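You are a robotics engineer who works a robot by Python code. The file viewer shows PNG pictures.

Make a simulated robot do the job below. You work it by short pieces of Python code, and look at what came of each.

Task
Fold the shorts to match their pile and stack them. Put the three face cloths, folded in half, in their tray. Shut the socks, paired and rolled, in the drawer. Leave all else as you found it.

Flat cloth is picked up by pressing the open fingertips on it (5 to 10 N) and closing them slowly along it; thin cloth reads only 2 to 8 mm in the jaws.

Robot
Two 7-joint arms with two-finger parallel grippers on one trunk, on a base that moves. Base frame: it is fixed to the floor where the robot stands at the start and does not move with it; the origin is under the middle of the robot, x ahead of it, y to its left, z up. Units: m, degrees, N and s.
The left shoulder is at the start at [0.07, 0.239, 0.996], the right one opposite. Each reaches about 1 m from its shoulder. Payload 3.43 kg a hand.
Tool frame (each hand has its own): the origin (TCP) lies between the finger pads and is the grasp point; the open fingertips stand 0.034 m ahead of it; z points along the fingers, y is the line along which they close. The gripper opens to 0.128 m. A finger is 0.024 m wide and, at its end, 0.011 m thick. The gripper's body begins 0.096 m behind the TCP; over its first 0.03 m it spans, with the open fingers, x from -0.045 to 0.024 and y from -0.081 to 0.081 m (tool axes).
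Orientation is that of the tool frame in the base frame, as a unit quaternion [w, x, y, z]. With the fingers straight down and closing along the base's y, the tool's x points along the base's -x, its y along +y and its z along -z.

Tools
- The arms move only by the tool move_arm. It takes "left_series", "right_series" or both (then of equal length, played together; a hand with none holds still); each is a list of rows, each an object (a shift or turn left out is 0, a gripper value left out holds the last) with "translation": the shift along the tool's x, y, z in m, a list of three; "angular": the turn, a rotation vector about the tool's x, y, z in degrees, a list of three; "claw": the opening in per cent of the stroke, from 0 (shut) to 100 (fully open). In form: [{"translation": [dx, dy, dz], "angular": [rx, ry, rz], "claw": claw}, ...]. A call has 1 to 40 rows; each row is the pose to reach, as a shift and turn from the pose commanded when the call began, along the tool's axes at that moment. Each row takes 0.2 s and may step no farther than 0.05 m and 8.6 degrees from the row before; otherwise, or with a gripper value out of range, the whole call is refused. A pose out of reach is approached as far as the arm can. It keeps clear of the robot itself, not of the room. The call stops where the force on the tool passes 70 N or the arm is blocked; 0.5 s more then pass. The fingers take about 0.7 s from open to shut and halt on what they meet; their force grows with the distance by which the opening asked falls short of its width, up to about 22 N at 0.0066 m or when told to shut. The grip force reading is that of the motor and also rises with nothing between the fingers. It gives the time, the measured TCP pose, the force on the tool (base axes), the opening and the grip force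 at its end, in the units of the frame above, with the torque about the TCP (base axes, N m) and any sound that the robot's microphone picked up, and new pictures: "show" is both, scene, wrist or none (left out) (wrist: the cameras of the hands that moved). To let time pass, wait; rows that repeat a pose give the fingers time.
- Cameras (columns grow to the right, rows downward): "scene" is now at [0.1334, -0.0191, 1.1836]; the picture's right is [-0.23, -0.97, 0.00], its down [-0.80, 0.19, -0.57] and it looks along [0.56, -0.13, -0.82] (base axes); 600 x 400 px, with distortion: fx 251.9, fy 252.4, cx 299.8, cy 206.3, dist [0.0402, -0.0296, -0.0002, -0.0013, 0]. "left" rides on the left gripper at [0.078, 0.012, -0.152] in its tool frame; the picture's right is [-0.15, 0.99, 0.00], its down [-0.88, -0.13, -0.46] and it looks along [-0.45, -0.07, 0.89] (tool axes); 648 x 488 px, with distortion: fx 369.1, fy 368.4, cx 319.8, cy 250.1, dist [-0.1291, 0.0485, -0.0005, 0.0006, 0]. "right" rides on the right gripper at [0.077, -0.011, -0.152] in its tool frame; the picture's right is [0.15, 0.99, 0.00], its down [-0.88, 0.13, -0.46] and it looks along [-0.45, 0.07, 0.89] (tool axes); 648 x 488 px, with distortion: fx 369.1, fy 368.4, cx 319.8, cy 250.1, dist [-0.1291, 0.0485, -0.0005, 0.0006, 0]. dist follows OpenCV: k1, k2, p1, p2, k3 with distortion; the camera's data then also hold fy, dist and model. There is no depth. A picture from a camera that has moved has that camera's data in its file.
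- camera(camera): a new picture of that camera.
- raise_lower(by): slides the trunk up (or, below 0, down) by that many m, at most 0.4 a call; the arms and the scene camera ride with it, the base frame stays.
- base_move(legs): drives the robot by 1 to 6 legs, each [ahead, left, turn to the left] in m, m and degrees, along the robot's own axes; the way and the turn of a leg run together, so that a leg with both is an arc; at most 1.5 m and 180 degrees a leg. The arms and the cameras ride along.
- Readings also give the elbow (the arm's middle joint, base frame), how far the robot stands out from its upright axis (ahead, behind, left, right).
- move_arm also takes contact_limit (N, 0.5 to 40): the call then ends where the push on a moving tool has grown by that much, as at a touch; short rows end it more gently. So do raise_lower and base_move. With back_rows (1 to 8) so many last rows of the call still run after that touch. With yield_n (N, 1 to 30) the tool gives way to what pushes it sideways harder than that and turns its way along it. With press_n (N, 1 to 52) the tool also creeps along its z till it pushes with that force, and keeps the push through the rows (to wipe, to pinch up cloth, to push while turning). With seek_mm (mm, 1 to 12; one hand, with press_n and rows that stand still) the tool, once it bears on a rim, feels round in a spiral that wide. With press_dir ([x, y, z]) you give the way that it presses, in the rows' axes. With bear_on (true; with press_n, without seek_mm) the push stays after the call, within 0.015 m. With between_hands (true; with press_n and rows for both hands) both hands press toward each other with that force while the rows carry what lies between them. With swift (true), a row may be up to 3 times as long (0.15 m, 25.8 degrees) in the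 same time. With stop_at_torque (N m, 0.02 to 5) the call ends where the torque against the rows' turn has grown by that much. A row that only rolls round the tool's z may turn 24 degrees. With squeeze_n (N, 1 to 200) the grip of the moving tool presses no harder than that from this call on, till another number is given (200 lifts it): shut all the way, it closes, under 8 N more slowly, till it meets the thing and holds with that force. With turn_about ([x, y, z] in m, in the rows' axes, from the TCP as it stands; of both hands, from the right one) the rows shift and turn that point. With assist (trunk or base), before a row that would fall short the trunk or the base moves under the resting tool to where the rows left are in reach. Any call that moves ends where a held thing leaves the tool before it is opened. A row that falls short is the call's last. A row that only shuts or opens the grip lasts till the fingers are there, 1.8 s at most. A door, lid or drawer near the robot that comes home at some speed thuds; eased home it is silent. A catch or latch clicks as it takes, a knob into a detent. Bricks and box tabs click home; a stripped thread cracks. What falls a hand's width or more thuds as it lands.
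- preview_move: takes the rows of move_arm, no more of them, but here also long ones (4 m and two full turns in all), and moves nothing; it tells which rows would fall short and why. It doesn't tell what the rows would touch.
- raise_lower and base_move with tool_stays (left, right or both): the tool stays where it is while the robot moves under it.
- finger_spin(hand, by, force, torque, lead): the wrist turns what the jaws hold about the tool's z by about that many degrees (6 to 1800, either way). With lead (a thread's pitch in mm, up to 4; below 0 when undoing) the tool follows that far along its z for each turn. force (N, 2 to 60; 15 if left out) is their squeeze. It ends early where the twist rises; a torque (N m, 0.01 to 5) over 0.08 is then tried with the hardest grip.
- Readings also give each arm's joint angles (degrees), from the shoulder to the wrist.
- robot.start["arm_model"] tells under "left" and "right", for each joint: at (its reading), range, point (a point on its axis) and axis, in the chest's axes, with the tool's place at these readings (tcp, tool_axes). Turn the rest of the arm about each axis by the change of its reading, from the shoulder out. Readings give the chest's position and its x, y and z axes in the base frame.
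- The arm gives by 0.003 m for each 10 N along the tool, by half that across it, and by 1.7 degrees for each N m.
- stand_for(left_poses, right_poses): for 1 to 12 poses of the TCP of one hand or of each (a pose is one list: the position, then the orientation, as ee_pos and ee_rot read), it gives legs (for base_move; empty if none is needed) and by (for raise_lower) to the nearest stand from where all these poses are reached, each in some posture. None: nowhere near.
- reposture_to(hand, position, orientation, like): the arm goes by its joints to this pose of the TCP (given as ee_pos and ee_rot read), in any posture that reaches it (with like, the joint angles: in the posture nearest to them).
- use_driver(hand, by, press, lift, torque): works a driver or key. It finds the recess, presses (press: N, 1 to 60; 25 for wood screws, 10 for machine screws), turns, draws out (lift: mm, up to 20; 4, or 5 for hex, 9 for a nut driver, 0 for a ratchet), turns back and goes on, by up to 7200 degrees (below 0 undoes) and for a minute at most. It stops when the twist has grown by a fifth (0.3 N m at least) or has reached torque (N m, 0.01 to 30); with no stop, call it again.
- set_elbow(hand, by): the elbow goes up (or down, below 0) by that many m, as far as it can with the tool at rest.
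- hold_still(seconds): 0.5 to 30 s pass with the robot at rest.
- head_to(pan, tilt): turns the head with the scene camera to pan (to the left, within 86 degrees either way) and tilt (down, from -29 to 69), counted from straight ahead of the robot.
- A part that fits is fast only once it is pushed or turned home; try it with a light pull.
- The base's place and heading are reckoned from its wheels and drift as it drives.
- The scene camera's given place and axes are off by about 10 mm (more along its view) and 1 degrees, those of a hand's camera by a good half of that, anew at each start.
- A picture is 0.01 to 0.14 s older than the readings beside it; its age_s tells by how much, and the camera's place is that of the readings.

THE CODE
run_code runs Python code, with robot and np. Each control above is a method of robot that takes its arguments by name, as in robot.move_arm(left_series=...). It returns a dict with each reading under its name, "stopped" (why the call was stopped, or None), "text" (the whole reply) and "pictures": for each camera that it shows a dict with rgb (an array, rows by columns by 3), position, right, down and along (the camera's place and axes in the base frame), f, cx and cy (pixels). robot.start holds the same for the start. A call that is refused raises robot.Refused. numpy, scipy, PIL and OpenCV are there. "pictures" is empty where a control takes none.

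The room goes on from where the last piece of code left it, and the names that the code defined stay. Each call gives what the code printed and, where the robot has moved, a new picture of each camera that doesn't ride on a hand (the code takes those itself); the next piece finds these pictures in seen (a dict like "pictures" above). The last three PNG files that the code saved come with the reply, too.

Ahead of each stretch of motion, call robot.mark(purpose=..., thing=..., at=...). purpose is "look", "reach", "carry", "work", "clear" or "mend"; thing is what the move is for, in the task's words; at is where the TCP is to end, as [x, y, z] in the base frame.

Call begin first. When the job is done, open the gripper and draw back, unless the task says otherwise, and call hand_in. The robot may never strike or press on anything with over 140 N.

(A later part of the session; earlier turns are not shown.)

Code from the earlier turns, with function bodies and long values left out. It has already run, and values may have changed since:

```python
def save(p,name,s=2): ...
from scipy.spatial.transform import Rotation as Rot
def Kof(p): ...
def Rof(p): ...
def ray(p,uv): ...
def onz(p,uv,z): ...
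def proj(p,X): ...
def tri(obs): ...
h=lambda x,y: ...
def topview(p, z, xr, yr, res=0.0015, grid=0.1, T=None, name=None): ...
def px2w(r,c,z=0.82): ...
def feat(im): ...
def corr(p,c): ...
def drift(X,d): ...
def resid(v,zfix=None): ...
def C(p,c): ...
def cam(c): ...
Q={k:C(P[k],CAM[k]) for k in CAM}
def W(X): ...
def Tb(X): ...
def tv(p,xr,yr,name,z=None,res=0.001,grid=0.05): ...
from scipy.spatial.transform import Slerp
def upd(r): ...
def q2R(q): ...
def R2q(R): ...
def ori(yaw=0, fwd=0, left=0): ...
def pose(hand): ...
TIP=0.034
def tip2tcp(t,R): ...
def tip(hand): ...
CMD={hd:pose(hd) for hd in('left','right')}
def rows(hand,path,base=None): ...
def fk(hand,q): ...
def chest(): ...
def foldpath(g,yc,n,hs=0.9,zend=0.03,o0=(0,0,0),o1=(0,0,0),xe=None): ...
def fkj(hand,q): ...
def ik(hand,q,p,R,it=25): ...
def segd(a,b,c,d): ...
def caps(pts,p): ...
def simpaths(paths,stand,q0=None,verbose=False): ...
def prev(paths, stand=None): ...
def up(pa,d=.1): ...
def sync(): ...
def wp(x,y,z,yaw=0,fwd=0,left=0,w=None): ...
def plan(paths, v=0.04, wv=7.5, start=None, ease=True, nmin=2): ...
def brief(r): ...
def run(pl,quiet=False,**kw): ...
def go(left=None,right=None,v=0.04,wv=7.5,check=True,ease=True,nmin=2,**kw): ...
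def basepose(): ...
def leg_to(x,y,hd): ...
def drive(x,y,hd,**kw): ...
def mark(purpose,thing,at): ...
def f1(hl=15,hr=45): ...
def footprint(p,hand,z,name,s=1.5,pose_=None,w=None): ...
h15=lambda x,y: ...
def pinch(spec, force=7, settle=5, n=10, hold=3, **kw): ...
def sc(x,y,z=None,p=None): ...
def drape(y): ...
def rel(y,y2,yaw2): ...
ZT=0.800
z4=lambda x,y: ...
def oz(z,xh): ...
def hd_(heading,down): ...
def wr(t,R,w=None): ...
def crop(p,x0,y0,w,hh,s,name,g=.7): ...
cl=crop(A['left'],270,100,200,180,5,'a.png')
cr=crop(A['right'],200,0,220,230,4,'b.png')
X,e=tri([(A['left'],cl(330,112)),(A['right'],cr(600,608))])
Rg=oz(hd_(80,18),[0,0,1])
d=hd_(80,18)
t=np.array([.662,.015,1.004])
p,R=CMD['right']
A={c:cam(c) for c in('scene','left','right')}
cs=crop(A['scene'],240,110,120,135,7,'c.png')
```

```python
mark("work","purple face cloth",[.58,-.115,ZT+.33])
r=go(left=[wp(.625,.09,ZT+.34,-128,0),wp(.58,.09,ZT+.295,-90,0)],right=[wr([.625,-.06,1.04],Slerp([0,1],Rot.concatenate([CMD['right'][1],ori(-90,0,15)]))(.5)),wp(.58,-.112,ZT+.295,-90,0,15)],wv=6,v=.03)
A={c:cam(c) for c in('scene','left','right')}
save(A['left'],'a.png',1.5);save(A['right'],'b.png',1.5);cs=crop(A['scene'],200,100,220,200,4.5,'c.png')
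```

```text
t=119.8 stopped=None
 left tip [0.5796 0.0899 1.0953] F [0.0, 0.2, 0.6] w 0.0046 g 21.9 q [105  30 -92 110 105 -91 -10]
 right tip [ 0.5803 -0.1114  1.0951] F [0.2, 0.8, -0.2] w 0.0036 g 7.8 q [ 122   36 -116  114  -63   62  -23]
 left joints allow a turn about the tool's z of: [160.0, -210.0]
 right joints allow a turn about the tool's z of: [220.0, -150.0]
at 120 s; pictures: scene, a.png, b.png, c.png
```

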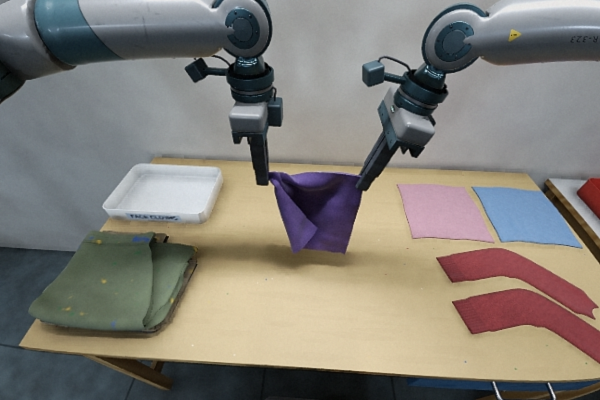

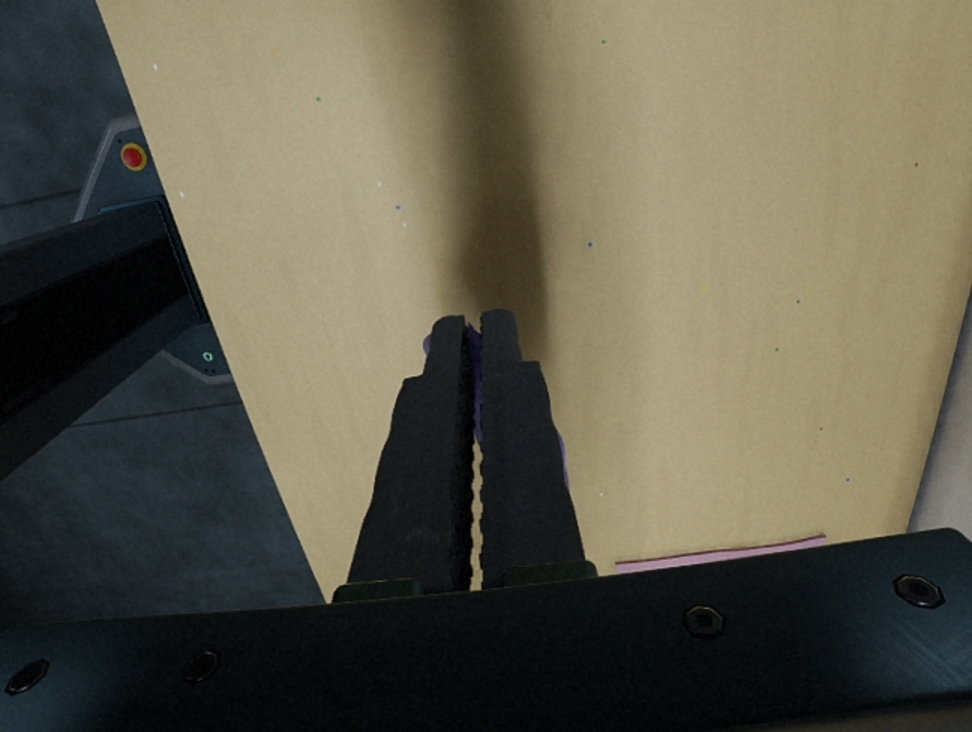

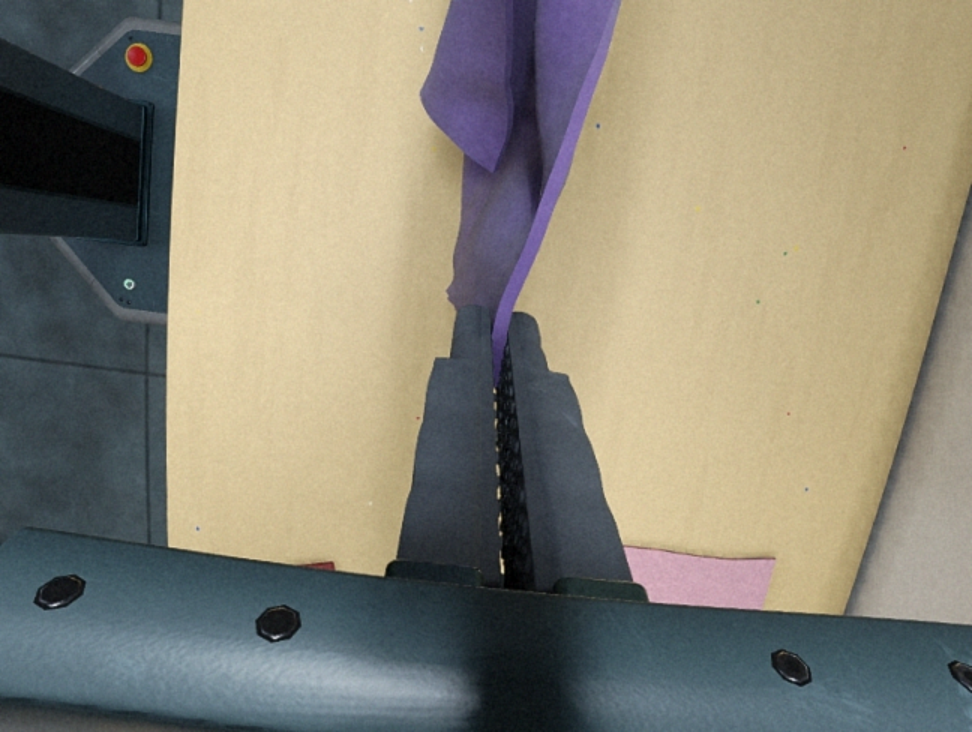

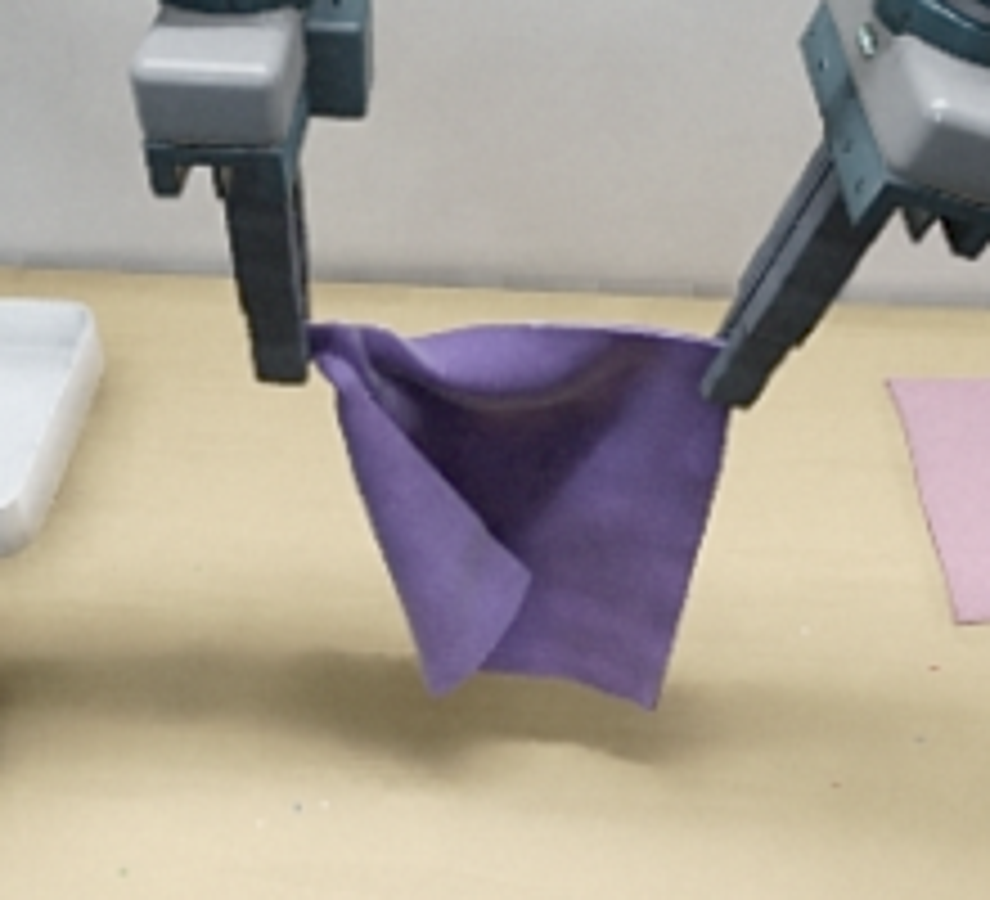

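```python
mark("work","purple face cloth",[.675,-.12,ZT+.05])
def lay(y0,y1,lf): return [wp(.47,y0,ZT+.285,-90,0,lf),wp(.43,y0,ZT+.255,-90,0,lf),wp(.455,y1,ZT+.21,-90,-3,lf),wp(.555,y1,ZT+.11,-90,-12,lf*.8),wp(.665,y1,ZT+.022,-90,-25,lf*.5)]
r=go(left=lay(.095,.10,0),right=lay(-.117,-.12,15),wv=6,v=.025)
A={c:cam(c) for c in('scene','left','right')}
save(A['left'],'a.png',1.5);save(A['right'],'b.png',1.5);tv(A['scene'],(0.3,.9),(-.35,.35),'c.png',res=.0008)
```

```text
t=126.1 stopped=None
 left tip [0.6662 0.099  0.8217] F [0.5, -0.4, 1.1] w 0.0046 g 22.3 q [  80   15 -100   60  105  -91  -46]
 right tip [ 0.6647 -0.1215  0.8222] F [-0.2, 0.9, 0.7] w 0.0036 g 8.1 q [  87   16 -119   62  -55   78  -55]
 left joints allow a turn about the tool's z of: [120.0, -230.0]
 right joints allow a turn about the tool's z of: [240.0, -120.0]
at 126 s; pictures: scene, a.png, b.png, c.png
```

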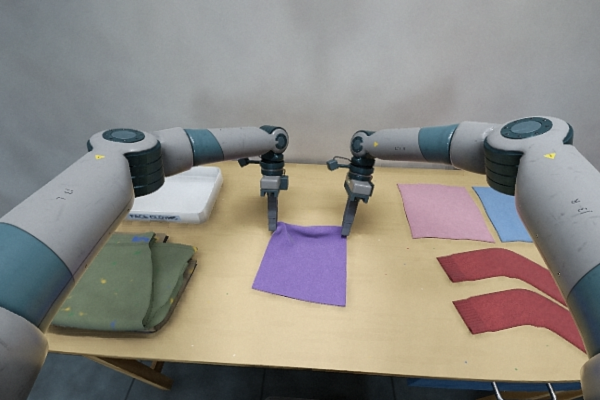

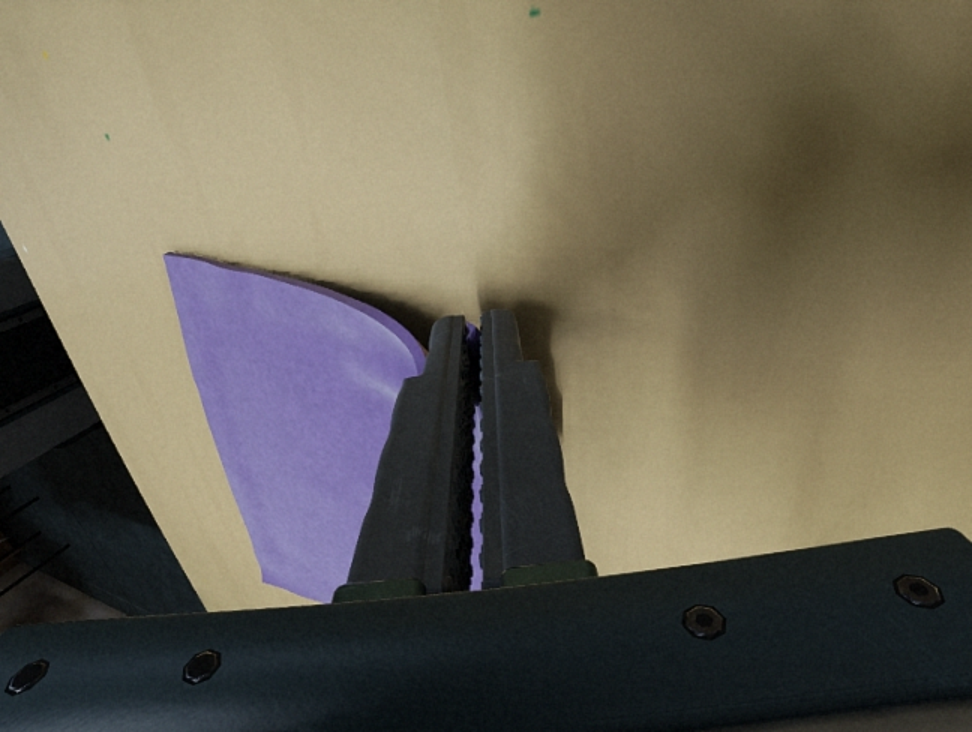

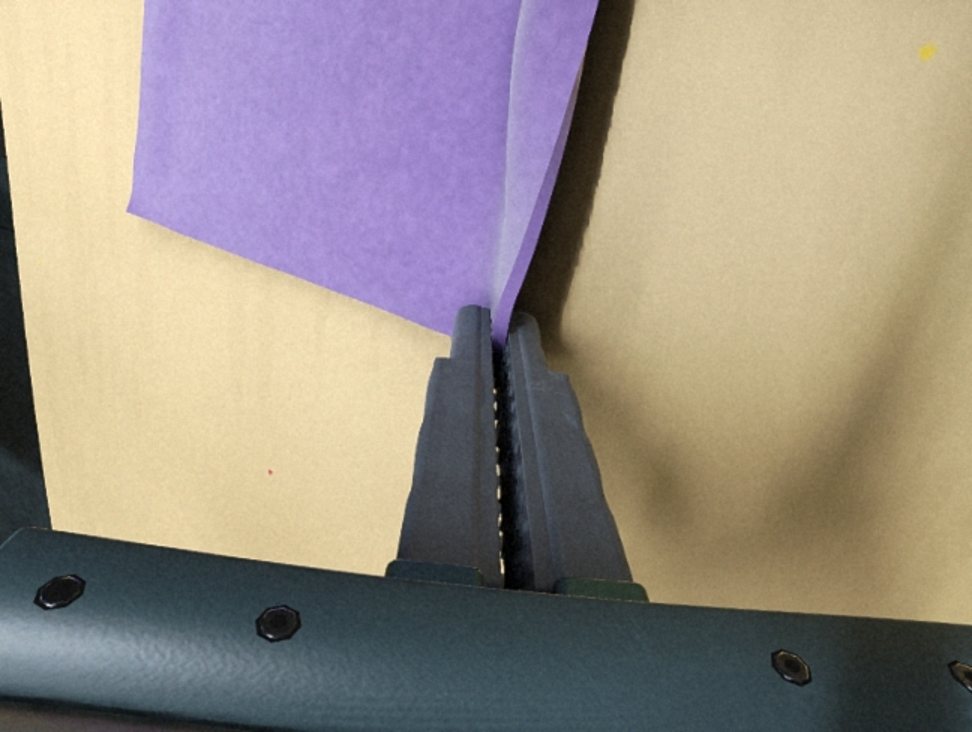

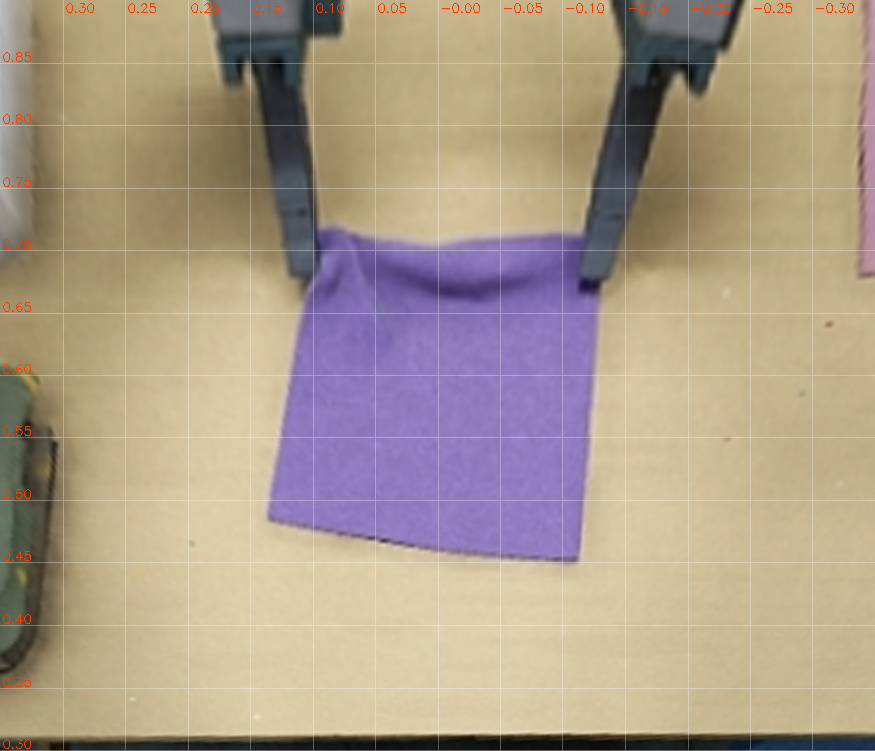

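```python
mark("clear","purple face cloth",[.61,.11,ZT+.11])
r=go(left=[wp(.675,.102,ZT+.026,-90,-25,0,w=.045),wp(.70,.125,ZT+.06,-92,-18,0),wp(.63,.115,ZT+.085,-97,0,0,w=.06)],right=[wp(.675,-.123,ZT+.026,-90,-25,7,w=.045),wp(.69,-.14,ZT+.06,-92,-18,5),wp(.60,-.115,ZT+.085,-97,0,0,w=.06)],v=.035,quiet=True)
A={c:cam(c) for c in('scene','left','right')}
tv(A['left'],(0.35,.85),(-.25,.25),'a.png',res=.0006,z=ZT+.004);tv(A['right'],(0.35,.85),(-.25,.25),'b.png',res=.0006,z=ZT+.004);tv(A['scene'],(0.35,.85),(-.25,.25),'c.png',res=.0006,z=ZT+.004)
```

```text
at 128 s; pictures: scene, a.png, b.png, c.png
```

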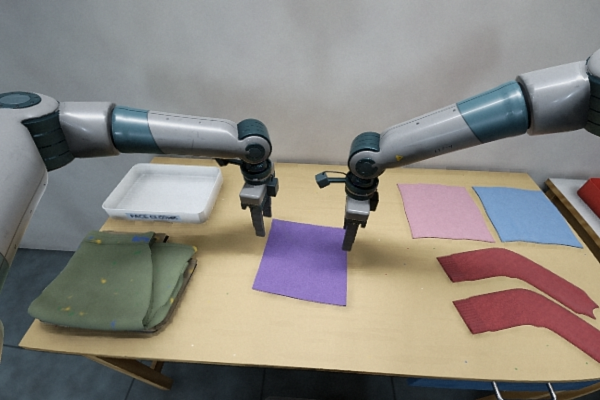

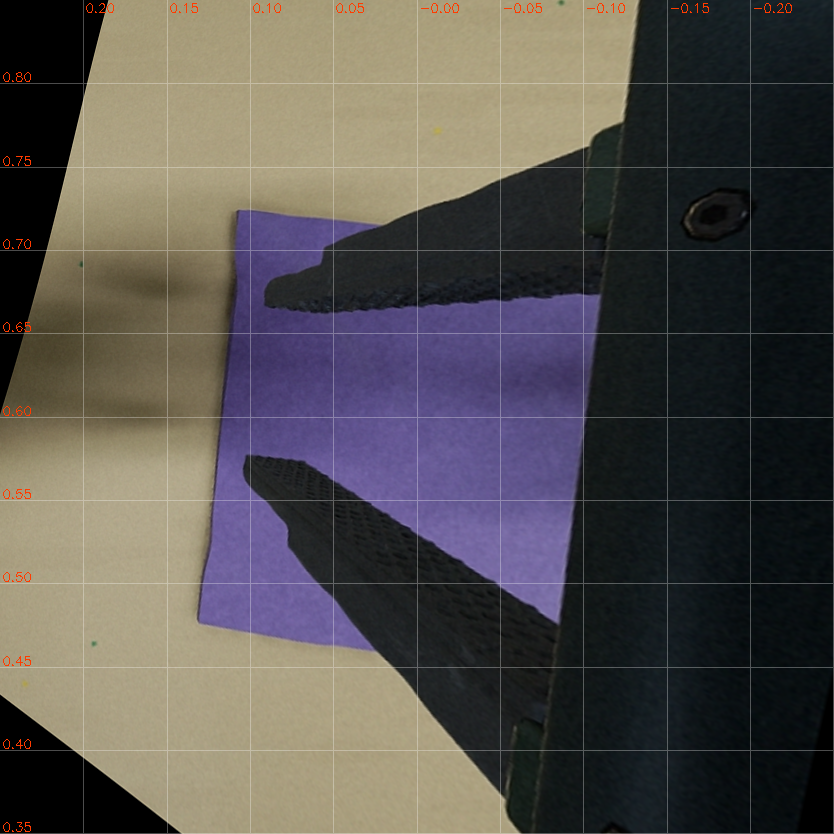

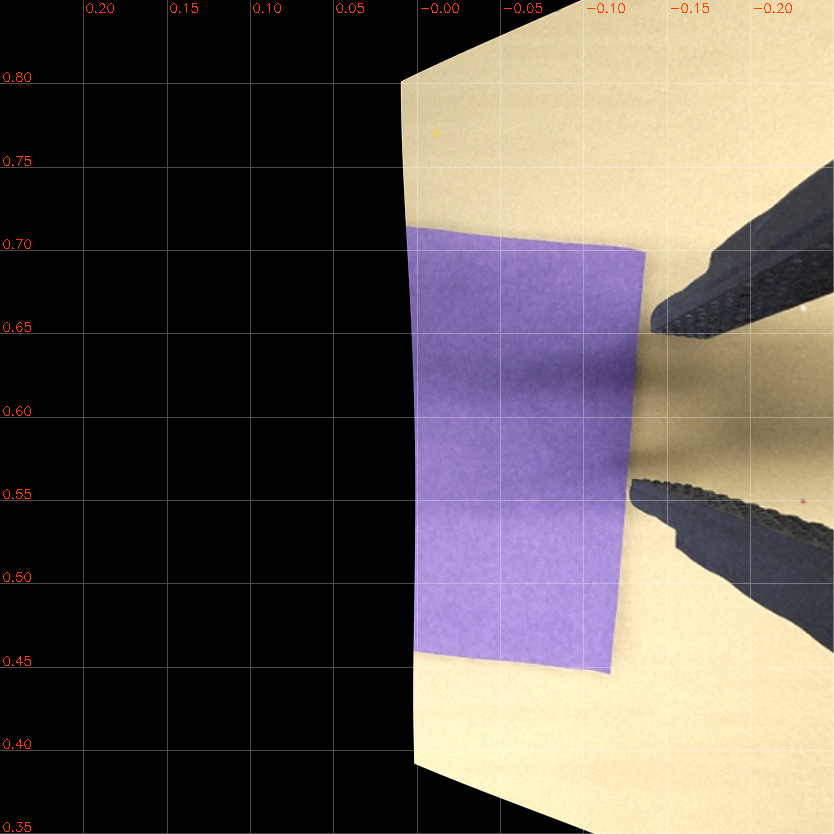

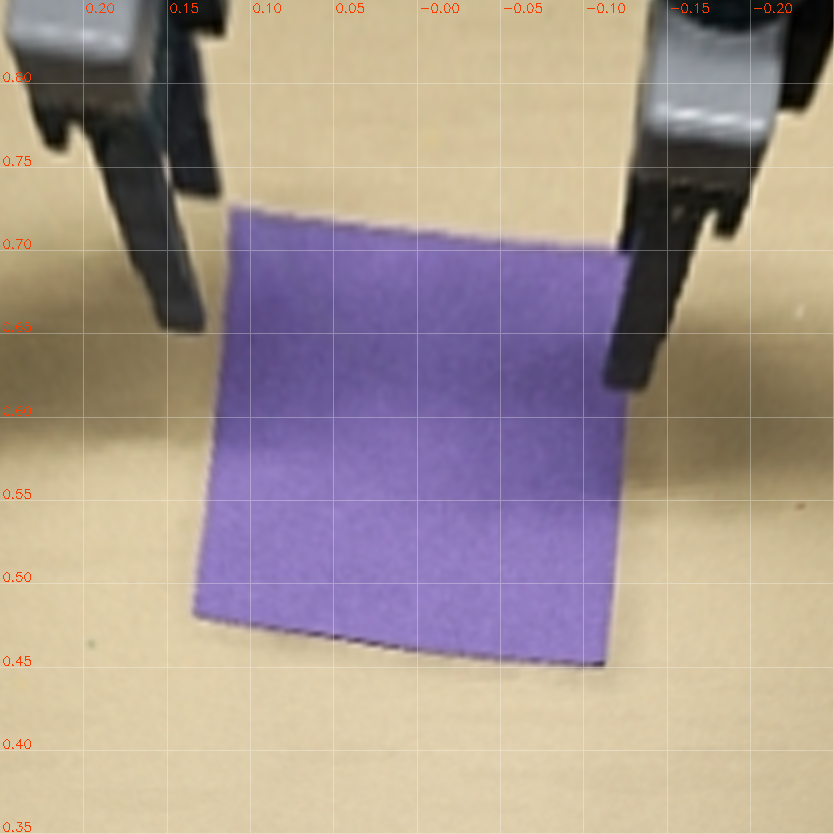

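```python
def midline(FL,NL,FR,NR,inset=.022):
    a=(np.array(FL)+NL)/2;b=(np.array(FR)+NR)/2;u=(a-b)/np.linalg.norm(a-b)
    return a-u*inset,b+u*inset,-90+np.degrees(np.arctan2(-u[0],u[1]))
gl,gr,yw=midline((.724,.108),(.476,.131),(.699,-.137),(.446,-.116));print(gl,gr,yw)
mark("reach","purple face cloth",[*gl,ZT+.036])
go(left=[wp(*gl,ZT+.04,yw),wp(*gl,ZT+.011,yw)],right=[wp(*gr,ZT+.04,yw),wp(*gr,ZT+.011,yw)],v=.03,quiet=True)
r=pinch({'left':[0,0,0],'right':[0,0,0]},force=7,settle=4,n=11,hold=2)
A={c:cam(c) for c in('scene','left','right')};save(A['left'],'a.png',1.2)
ok=all(.002<r[h_+'_gripper_width']<.016 for h_ in('left','right'))
if ok:
    mark("carry","purple face cloth",[.78,.59,ZT+.05])
    D=np.linalg.norm(gl-gr);ym=(gl[1]+gr[1])/2
    r=go(left=[wp(gl[0],gl[1],ZT+.07,yw),wp(.68,ym+D/2,ZT+.21,-90,22)],right=[wp(gr[0],gr[1],ZT+.07,yw),wp(.68,ym-D/2,ZT+.21,-90,22)],v=.035)
    A={c:cam(c) for c in('scene','left','right')};save(A['left'],'b.png',1.5);save(A['right'],'c.png',1.5)
```

```text
[0.5976 0.0976] [ 0.5749 -0.1046] -96.3785337742126
t=138.4 stopped=None
 left tip [0.5976 0.0973 0.8035] F [0.0, -0.3, 7.0] w 0.0066 g 5.6 q [  82   28 -107  103   78  -71  -18]
 right tip [ 0.5741 -0.1044  0.8042] F [-0.3, 1.1, 7.3] w 0.0063 g 6.9 q [  95   22 -126  108  -97   56    3]
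 left joints allow a turn about the tool's z of: [150.0, -210.0]
 right joints allow a turn about the tool's z of: [170.0, -170.0]
t=140.9 stopped=None
 left tip [0.6792 0.0982 1.0082] F [-0.3, 0.6, -0.3] w 0.0059 g 5.6 q [  99   31 -100  114   72  -80   -4]
 right tip [ 0.6808 -0.1048  1.0075] F [1.4, 0.5, -1.2] w 0.0050 g 22.0 q [ 114   25 -120  112 -100   63    0]
 left joints allow a turn about the tool's z of: [170.0, -190.0]
 right joints allow a turn about the tool's z of: [180.0, -170.0]
at 141 s; pictures: scene, a.png, b.png, c.png
```

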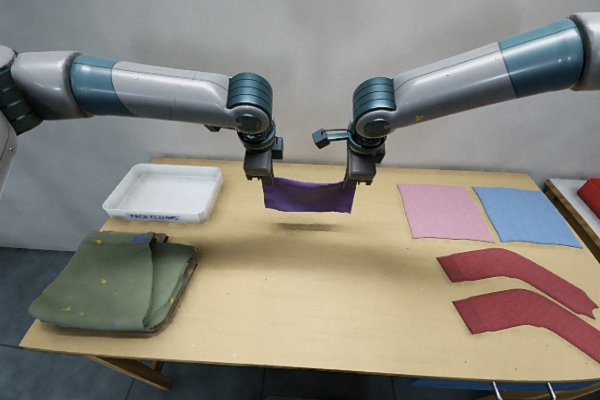

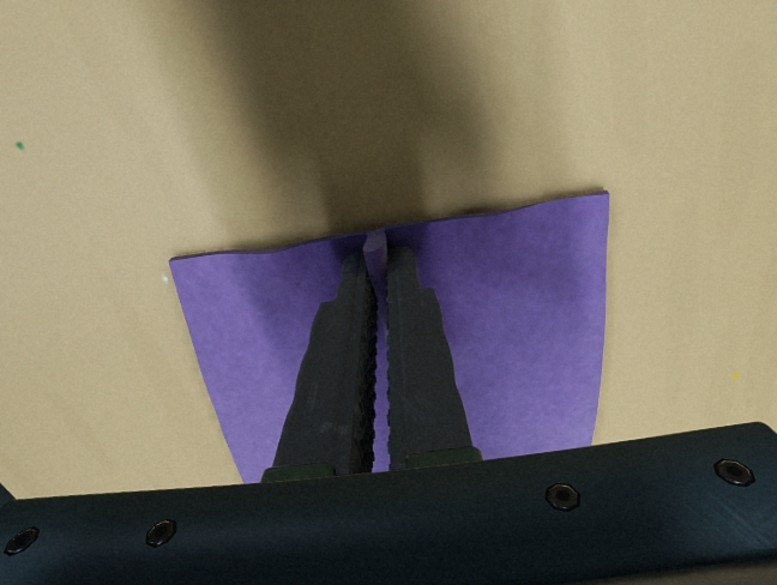

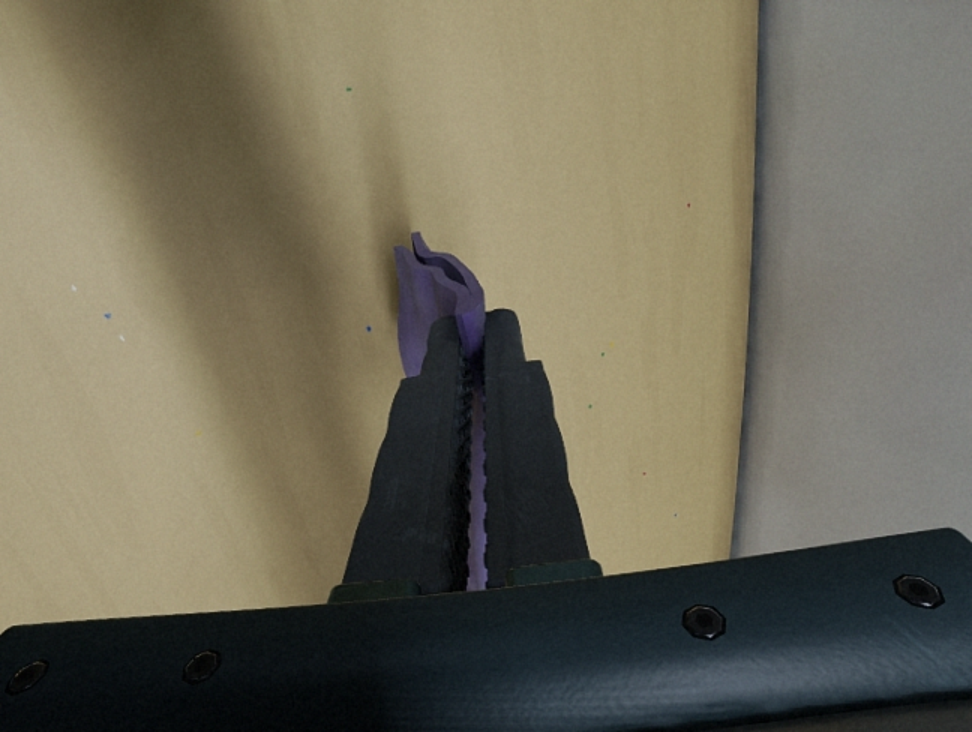

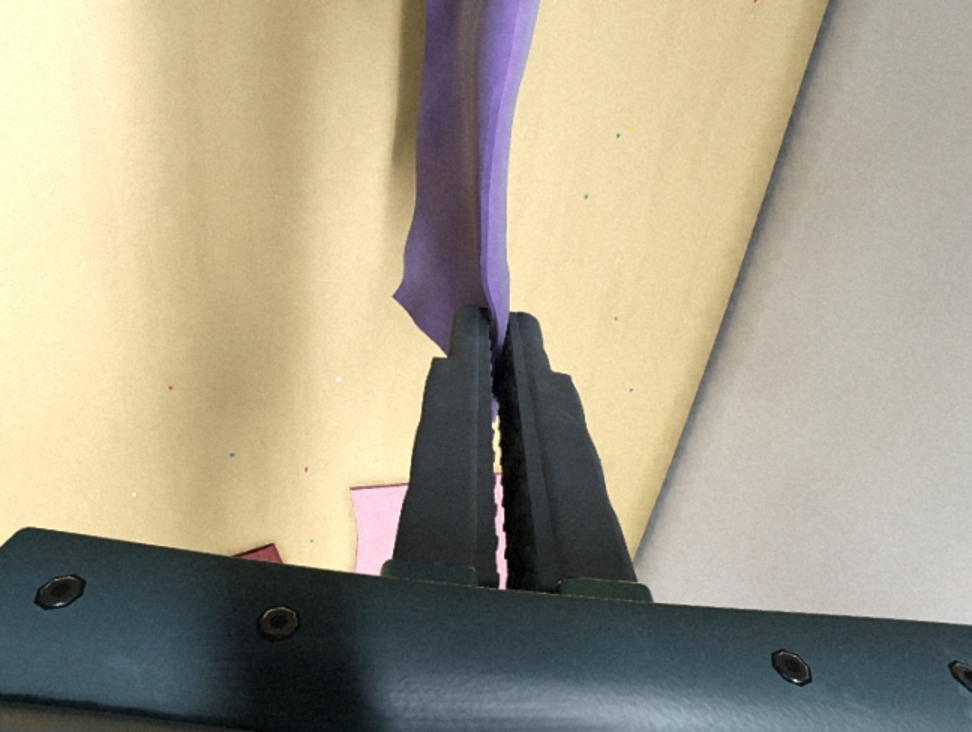

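```python
print('leg foot',Tb(onz(Q['1L'],h(422,655),0.0)),Tb(onz(A['scene'],(168,390),0.0)))
def traylay(y,z0,xf=.778): return [wp(xf+.085,y,z0+.135,-90,24),wp(xf+.08,y,z0+.10,-90,25),wp(xf+.045,y,z0+.057,-90,29),wp(xf,y,z0+.02,-90,33)]
for st in[(.03,.33,0,1.246),(.04,.30,0,1.246),(-.02,.42,0,1.246),(0,.38,0,1.246),(.04,.28,8,1.246)]:
    print(st,prev({'left':traylay(.59,ZT+.003),'right':traylay(.387,ZT+.003)},st)[:500])
```

```text
leg foot [0.3388 0.6033 0.    ] [0.3372 0.595  0.    ]
(0.03, 0.33, 0, 1.246) every row is in reach
(0.04, 0.3, 0, 1.246) every row is in reach
(-0.02, 0.42, 0, 1.246) every row is in reach
(0, 0.38, 0, 1.246) every row is in reach
(0.04, 0.28, 8, 1.246) every row is in reach
at 142 s; pictures: scene
```

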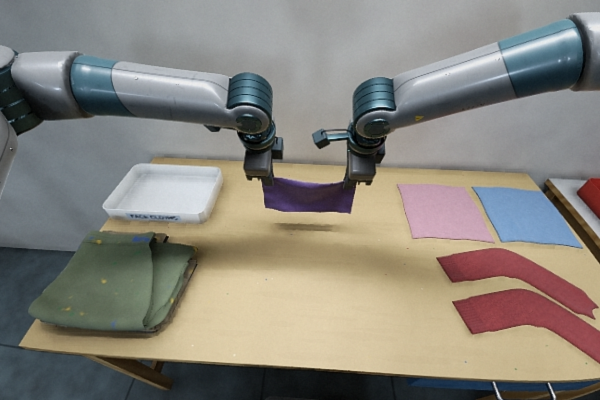

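```python
drive(.03,.32,0)
r=go(left=[wp(.85,.59,ZT+.175,-90,24)],right=[wp(.85,.387,ZT+.175,-90,24)],v=.03,quiet=True)
A={c:cam(c) for c in('scene','left','right')}
tv(A['left'],(0.6,1.05),(.25,.75),'a.png',res=.0006,z=ZT+.06);tv(A['scene'],(0.6,1.05),(.25,.75),'b.png',res=.0006,z=ZT+.06);save(A['right'],'c.png',1.3)
```

```text
t=144.8 stopped=None
 left tip [0.6652 0.4382 1.0079] F [-0.5, 1.2, 0.0] w 0.0059 g 5.4 q [  99   31 -100  114   72  -80   -4]
 right tip [0.6691 0.2352 1.0075] F [0.9, 0.1, -1.0] w 0.0050 g 22.1 q [ 114   25 -120  112 -100   63    0]
 base [0.0304 0.3274 0.5   ]
at 149 s; pictures: scene, a.png, b.png, c.png
```

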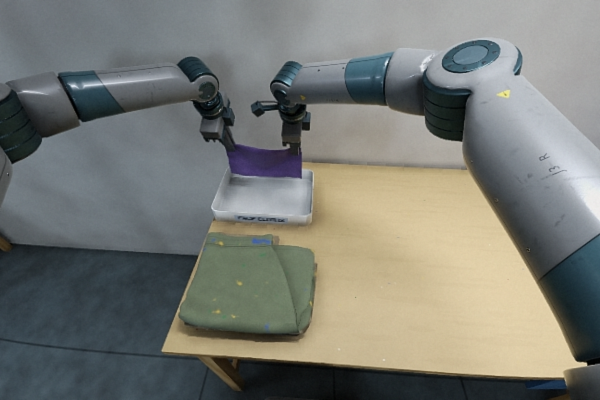

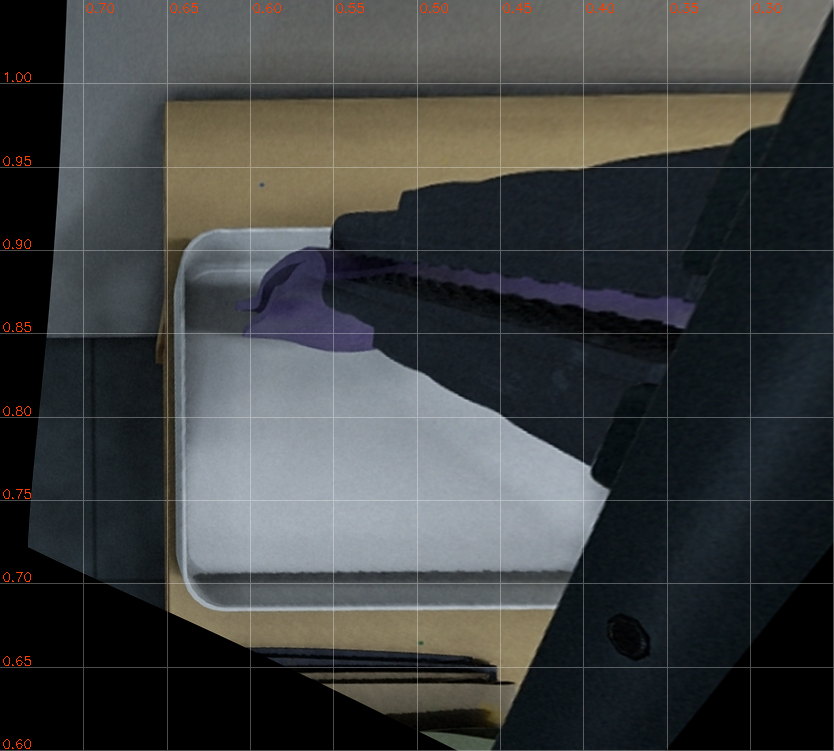

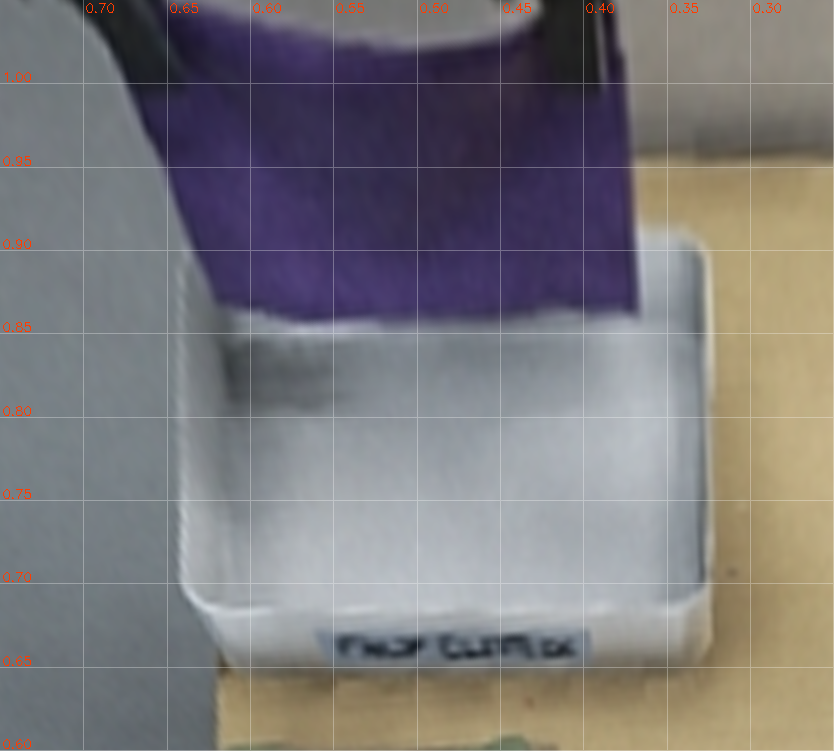

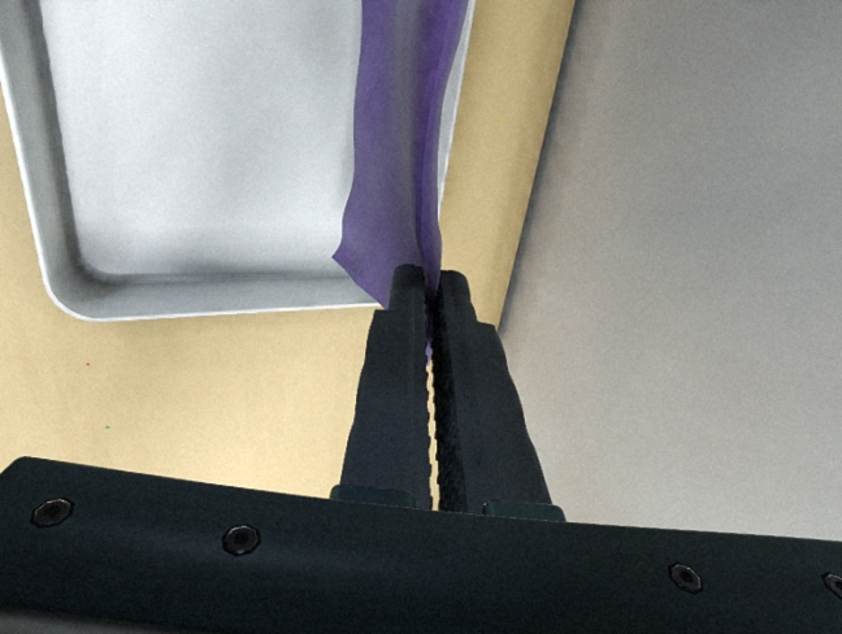

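```python
def traylay(y,z0,xf=.768): return [wp(xf+.105,y,z0+.135,-90,25),wp(xf+.097,y,z0+.10,-90,26),wp(xf+.055,y,z0+.057,-90,30),wp(xf,y,z0+.02,-90,33)]
r=go(left=traylay(.4835+D/2,ZT+.003),right=traylay(.4835-D/2,ZT+.003),v=.018)
A={c:cam(c) for c in('scene','left','right')}
save(A['left'],'a.png',1.5);save(A['right'],'b.png',1.5);tv(A['scene'],(0.6,1.05),(.25,.75),'c.png',res=.0006,z=ZT+.01)
```

```text
t=152.5 stopped=None
 left tip [0.7678 0.5857 0.8236] F [-0.4, 0.8, -0.5] w 0.0059 g 4.9 q [  79   42 -105   98   44  -56  -15]
 right tip [0.7676 0.3825 0.8231] F [1.5, -0.8, -0.4] w 0.0050 g 22.3 q [  91    1 -124   82 -124   56   12]
 left joints allow a turn about the tool's z of: [180.0, -280.0]
 right joints allow a turn about the tool's z of: [200.0, -190.0]
at 152 s; pictures: scene, a.png, b.png, c.png
```

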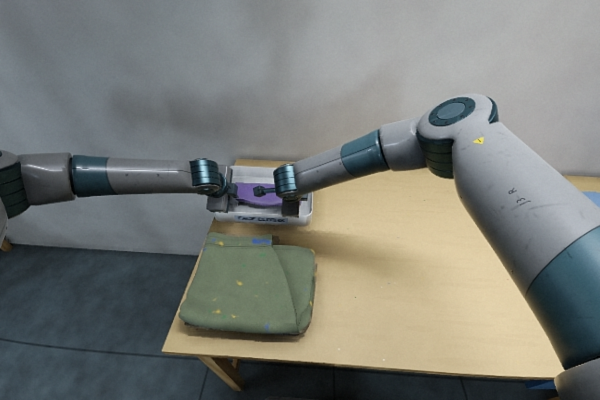

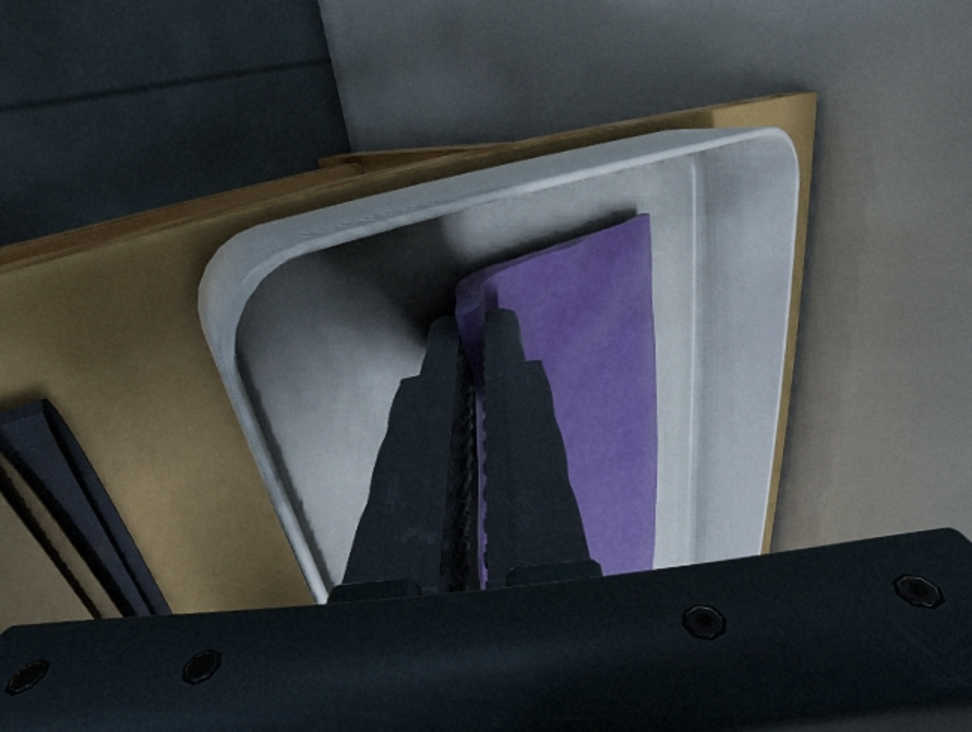

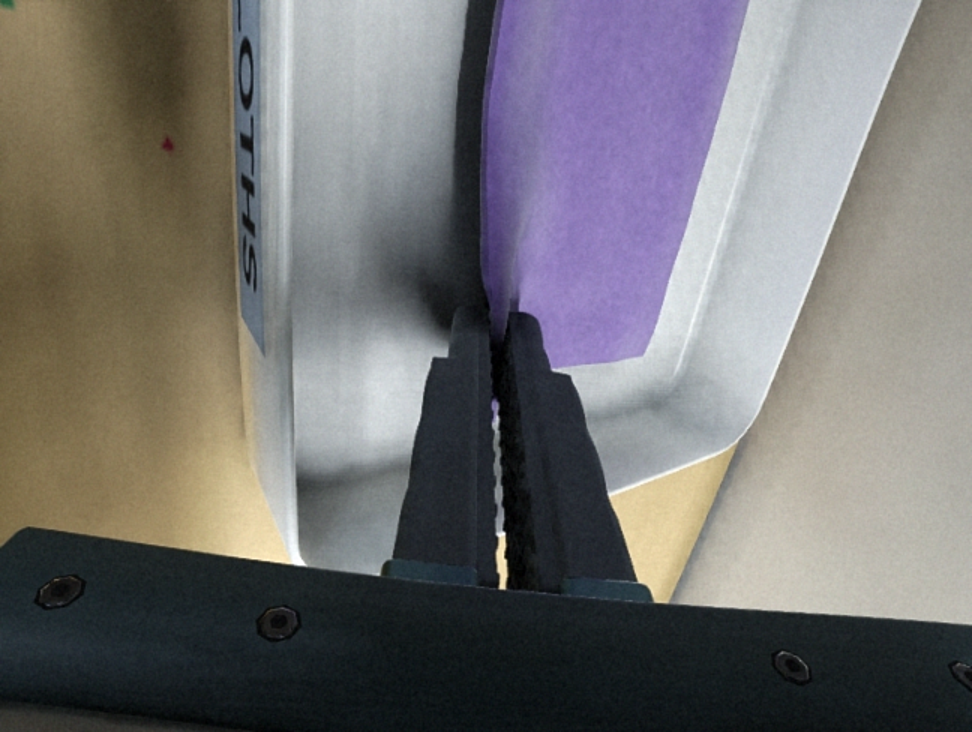

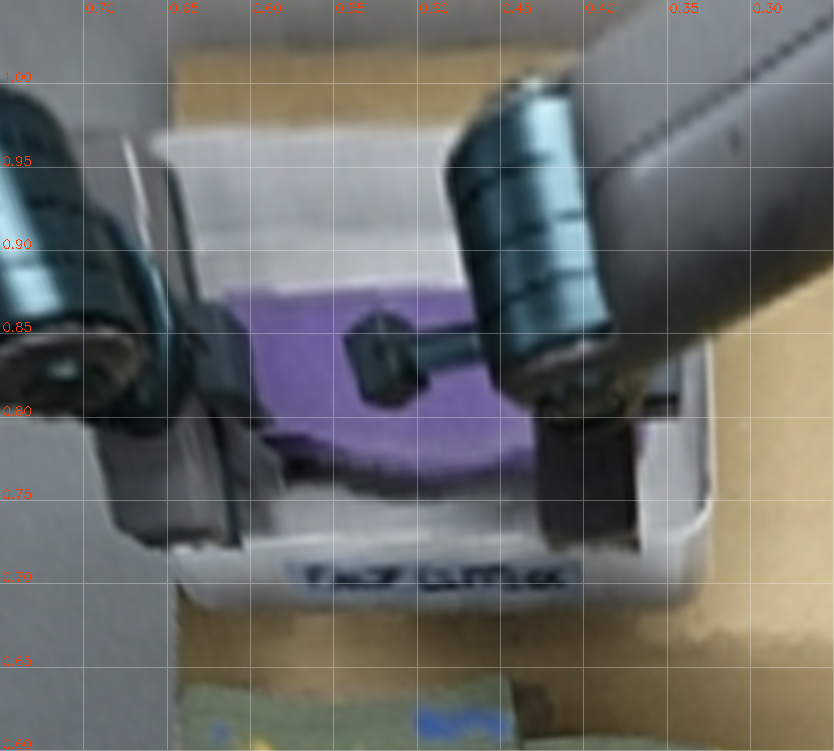

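```python
def trayrel(y,y2,z0,xf=.768): return [wp(xf-.002,y,z0+.022,-90,33,w=.03),wp(xf-.018,y,z0+.052,-90,28),wp(xf-.02,y,z0+.095,-90,18),wp(.735,y2,ZT+.17,-90,6,w=.06)]
mark("clear","purple face cloth",[.735,.52,ZT+.2])
yb=basepose()[1]
r=go(left=trayrel(.4835+D/2,yb+.19,ZT+.003),right=trayrel(.4835-D/2,yb-.04,ZT+.003),v=.03)
A={c:cam(c) for c in('scene','left','right')}
save(A['left'],'a.png',1.5);save(A['right'],'b.png',1.5);tv(A['scene'],(0.6,1.05),(.25,.75),'c.png',res=.0006,z=ZT+.01)
```

```text
t=156.2 stopped=None
 left tip [0.7347 0.5181 0.97  ] F [-0.6, 0.3, 0.3] w 0.0601 g 0.0 q [  95   32 -100   87   90  -80  -36]
 right tip [0.7348 0.2878 0.97  ] F [0.8, 0.3, 0.3] w 0.0611 g 0.0 q [ 101   14 -111   79  -81   72  -27]
 left joints allow a turn about the tool's z of: [130.0, -200.0]
 right joints allow a turn about the tool's z of: [210.0, -140.0]
at 156 s; pictures: scene, a.png, b.png, c.png
```

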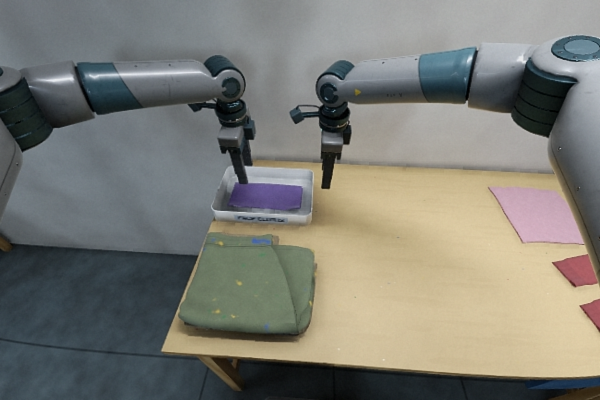

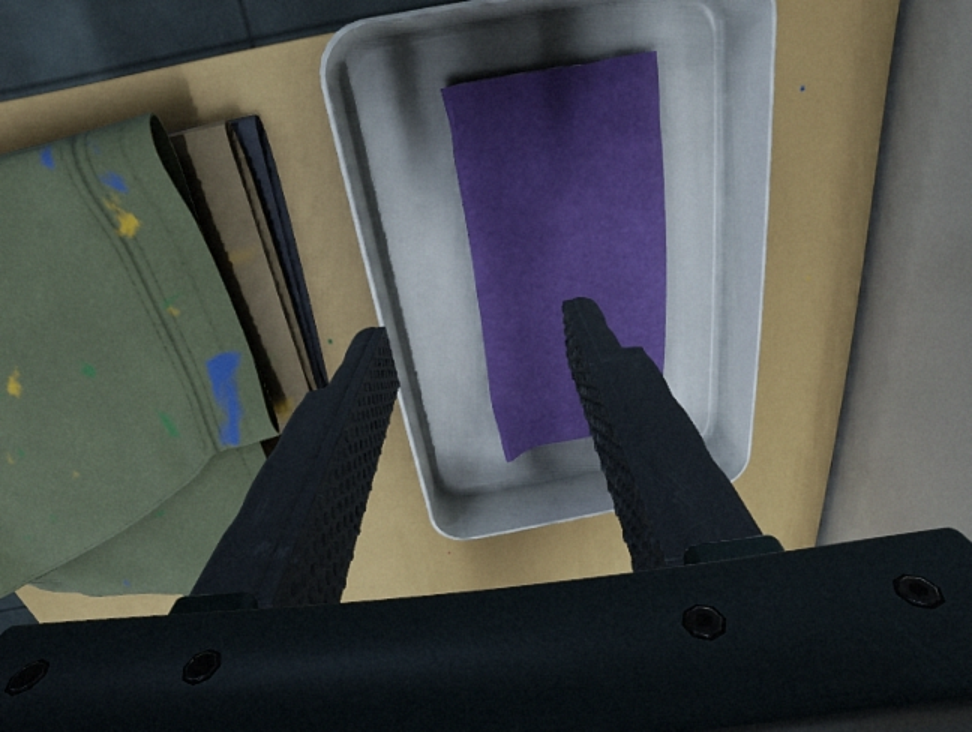

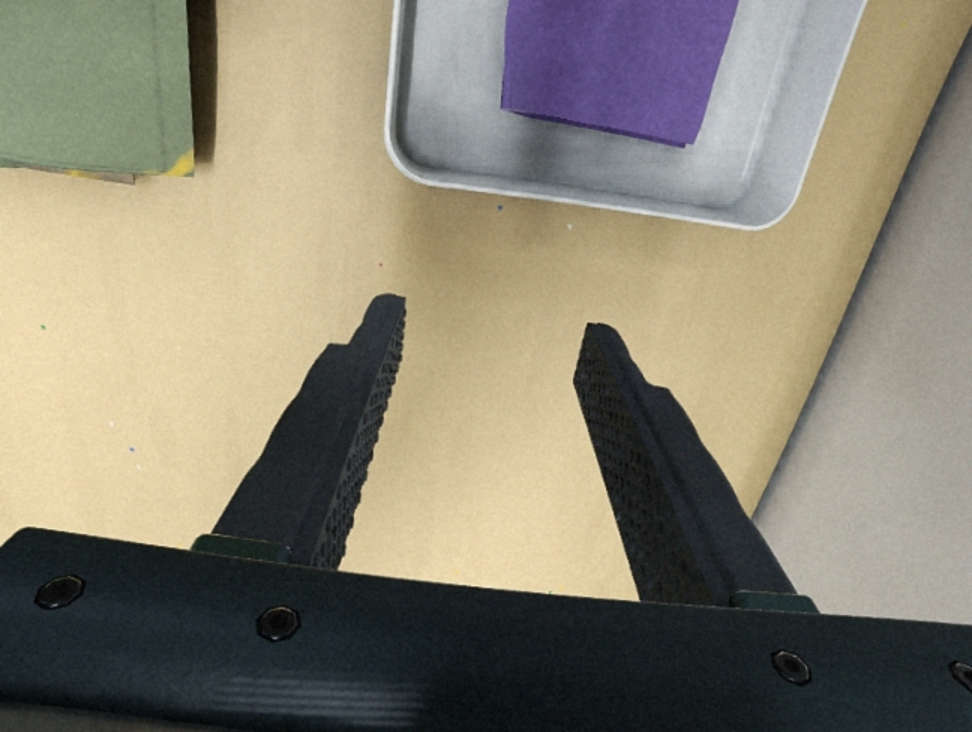

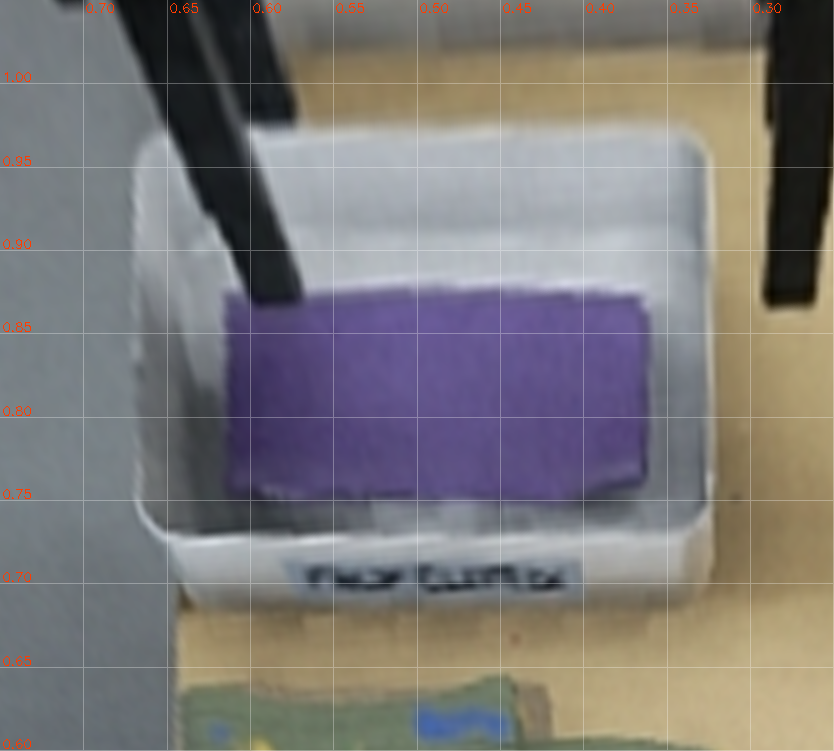

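```python
mark("reach","pink face cloth",[.812,-.352,ZT+.036])
drive(.055,-.47,0)
r=go(left=[wp(.80,-.345,ZT+.085,-90,0)],right=[wp(.80,-.555,ZT+.085,-90,0)],v=.035,quiet=True)
A={c:cam(c) for c in('scene','left','right')}
tv(A['left'],(0.6,1.0),(-.7,-.25),'a.png',res=.0006,z=ZT+.004);tv(A['right'],(0.6,1.0),(-.9,-.45),'b.png',res=.0006,z=ZT+.004);tv(A['scene'],(0.25,1.05),(-1.05,-.25),'c.png',res=.0008,z=ZT+.004)
```

```text
t=160.6 stopped=None
 left tip [ 0.7609 -0.3042  0.9695] F [0.2, 0.1, -0.4] w 0.0601 g 0.1 q [  95   32 -100   87   90  -80  -36]
 right tip [ 0.757  -0.5338  0.9701] F [0.5, 0.4, 0.0] w 0.0611 g 0.1 q [ 101   14 -111   79  -81   72  -27]
 base [ 0.0514 -0.4865 -0.5   ]
at 162 s; pictures: scene, a.png, b.png, c.png
```

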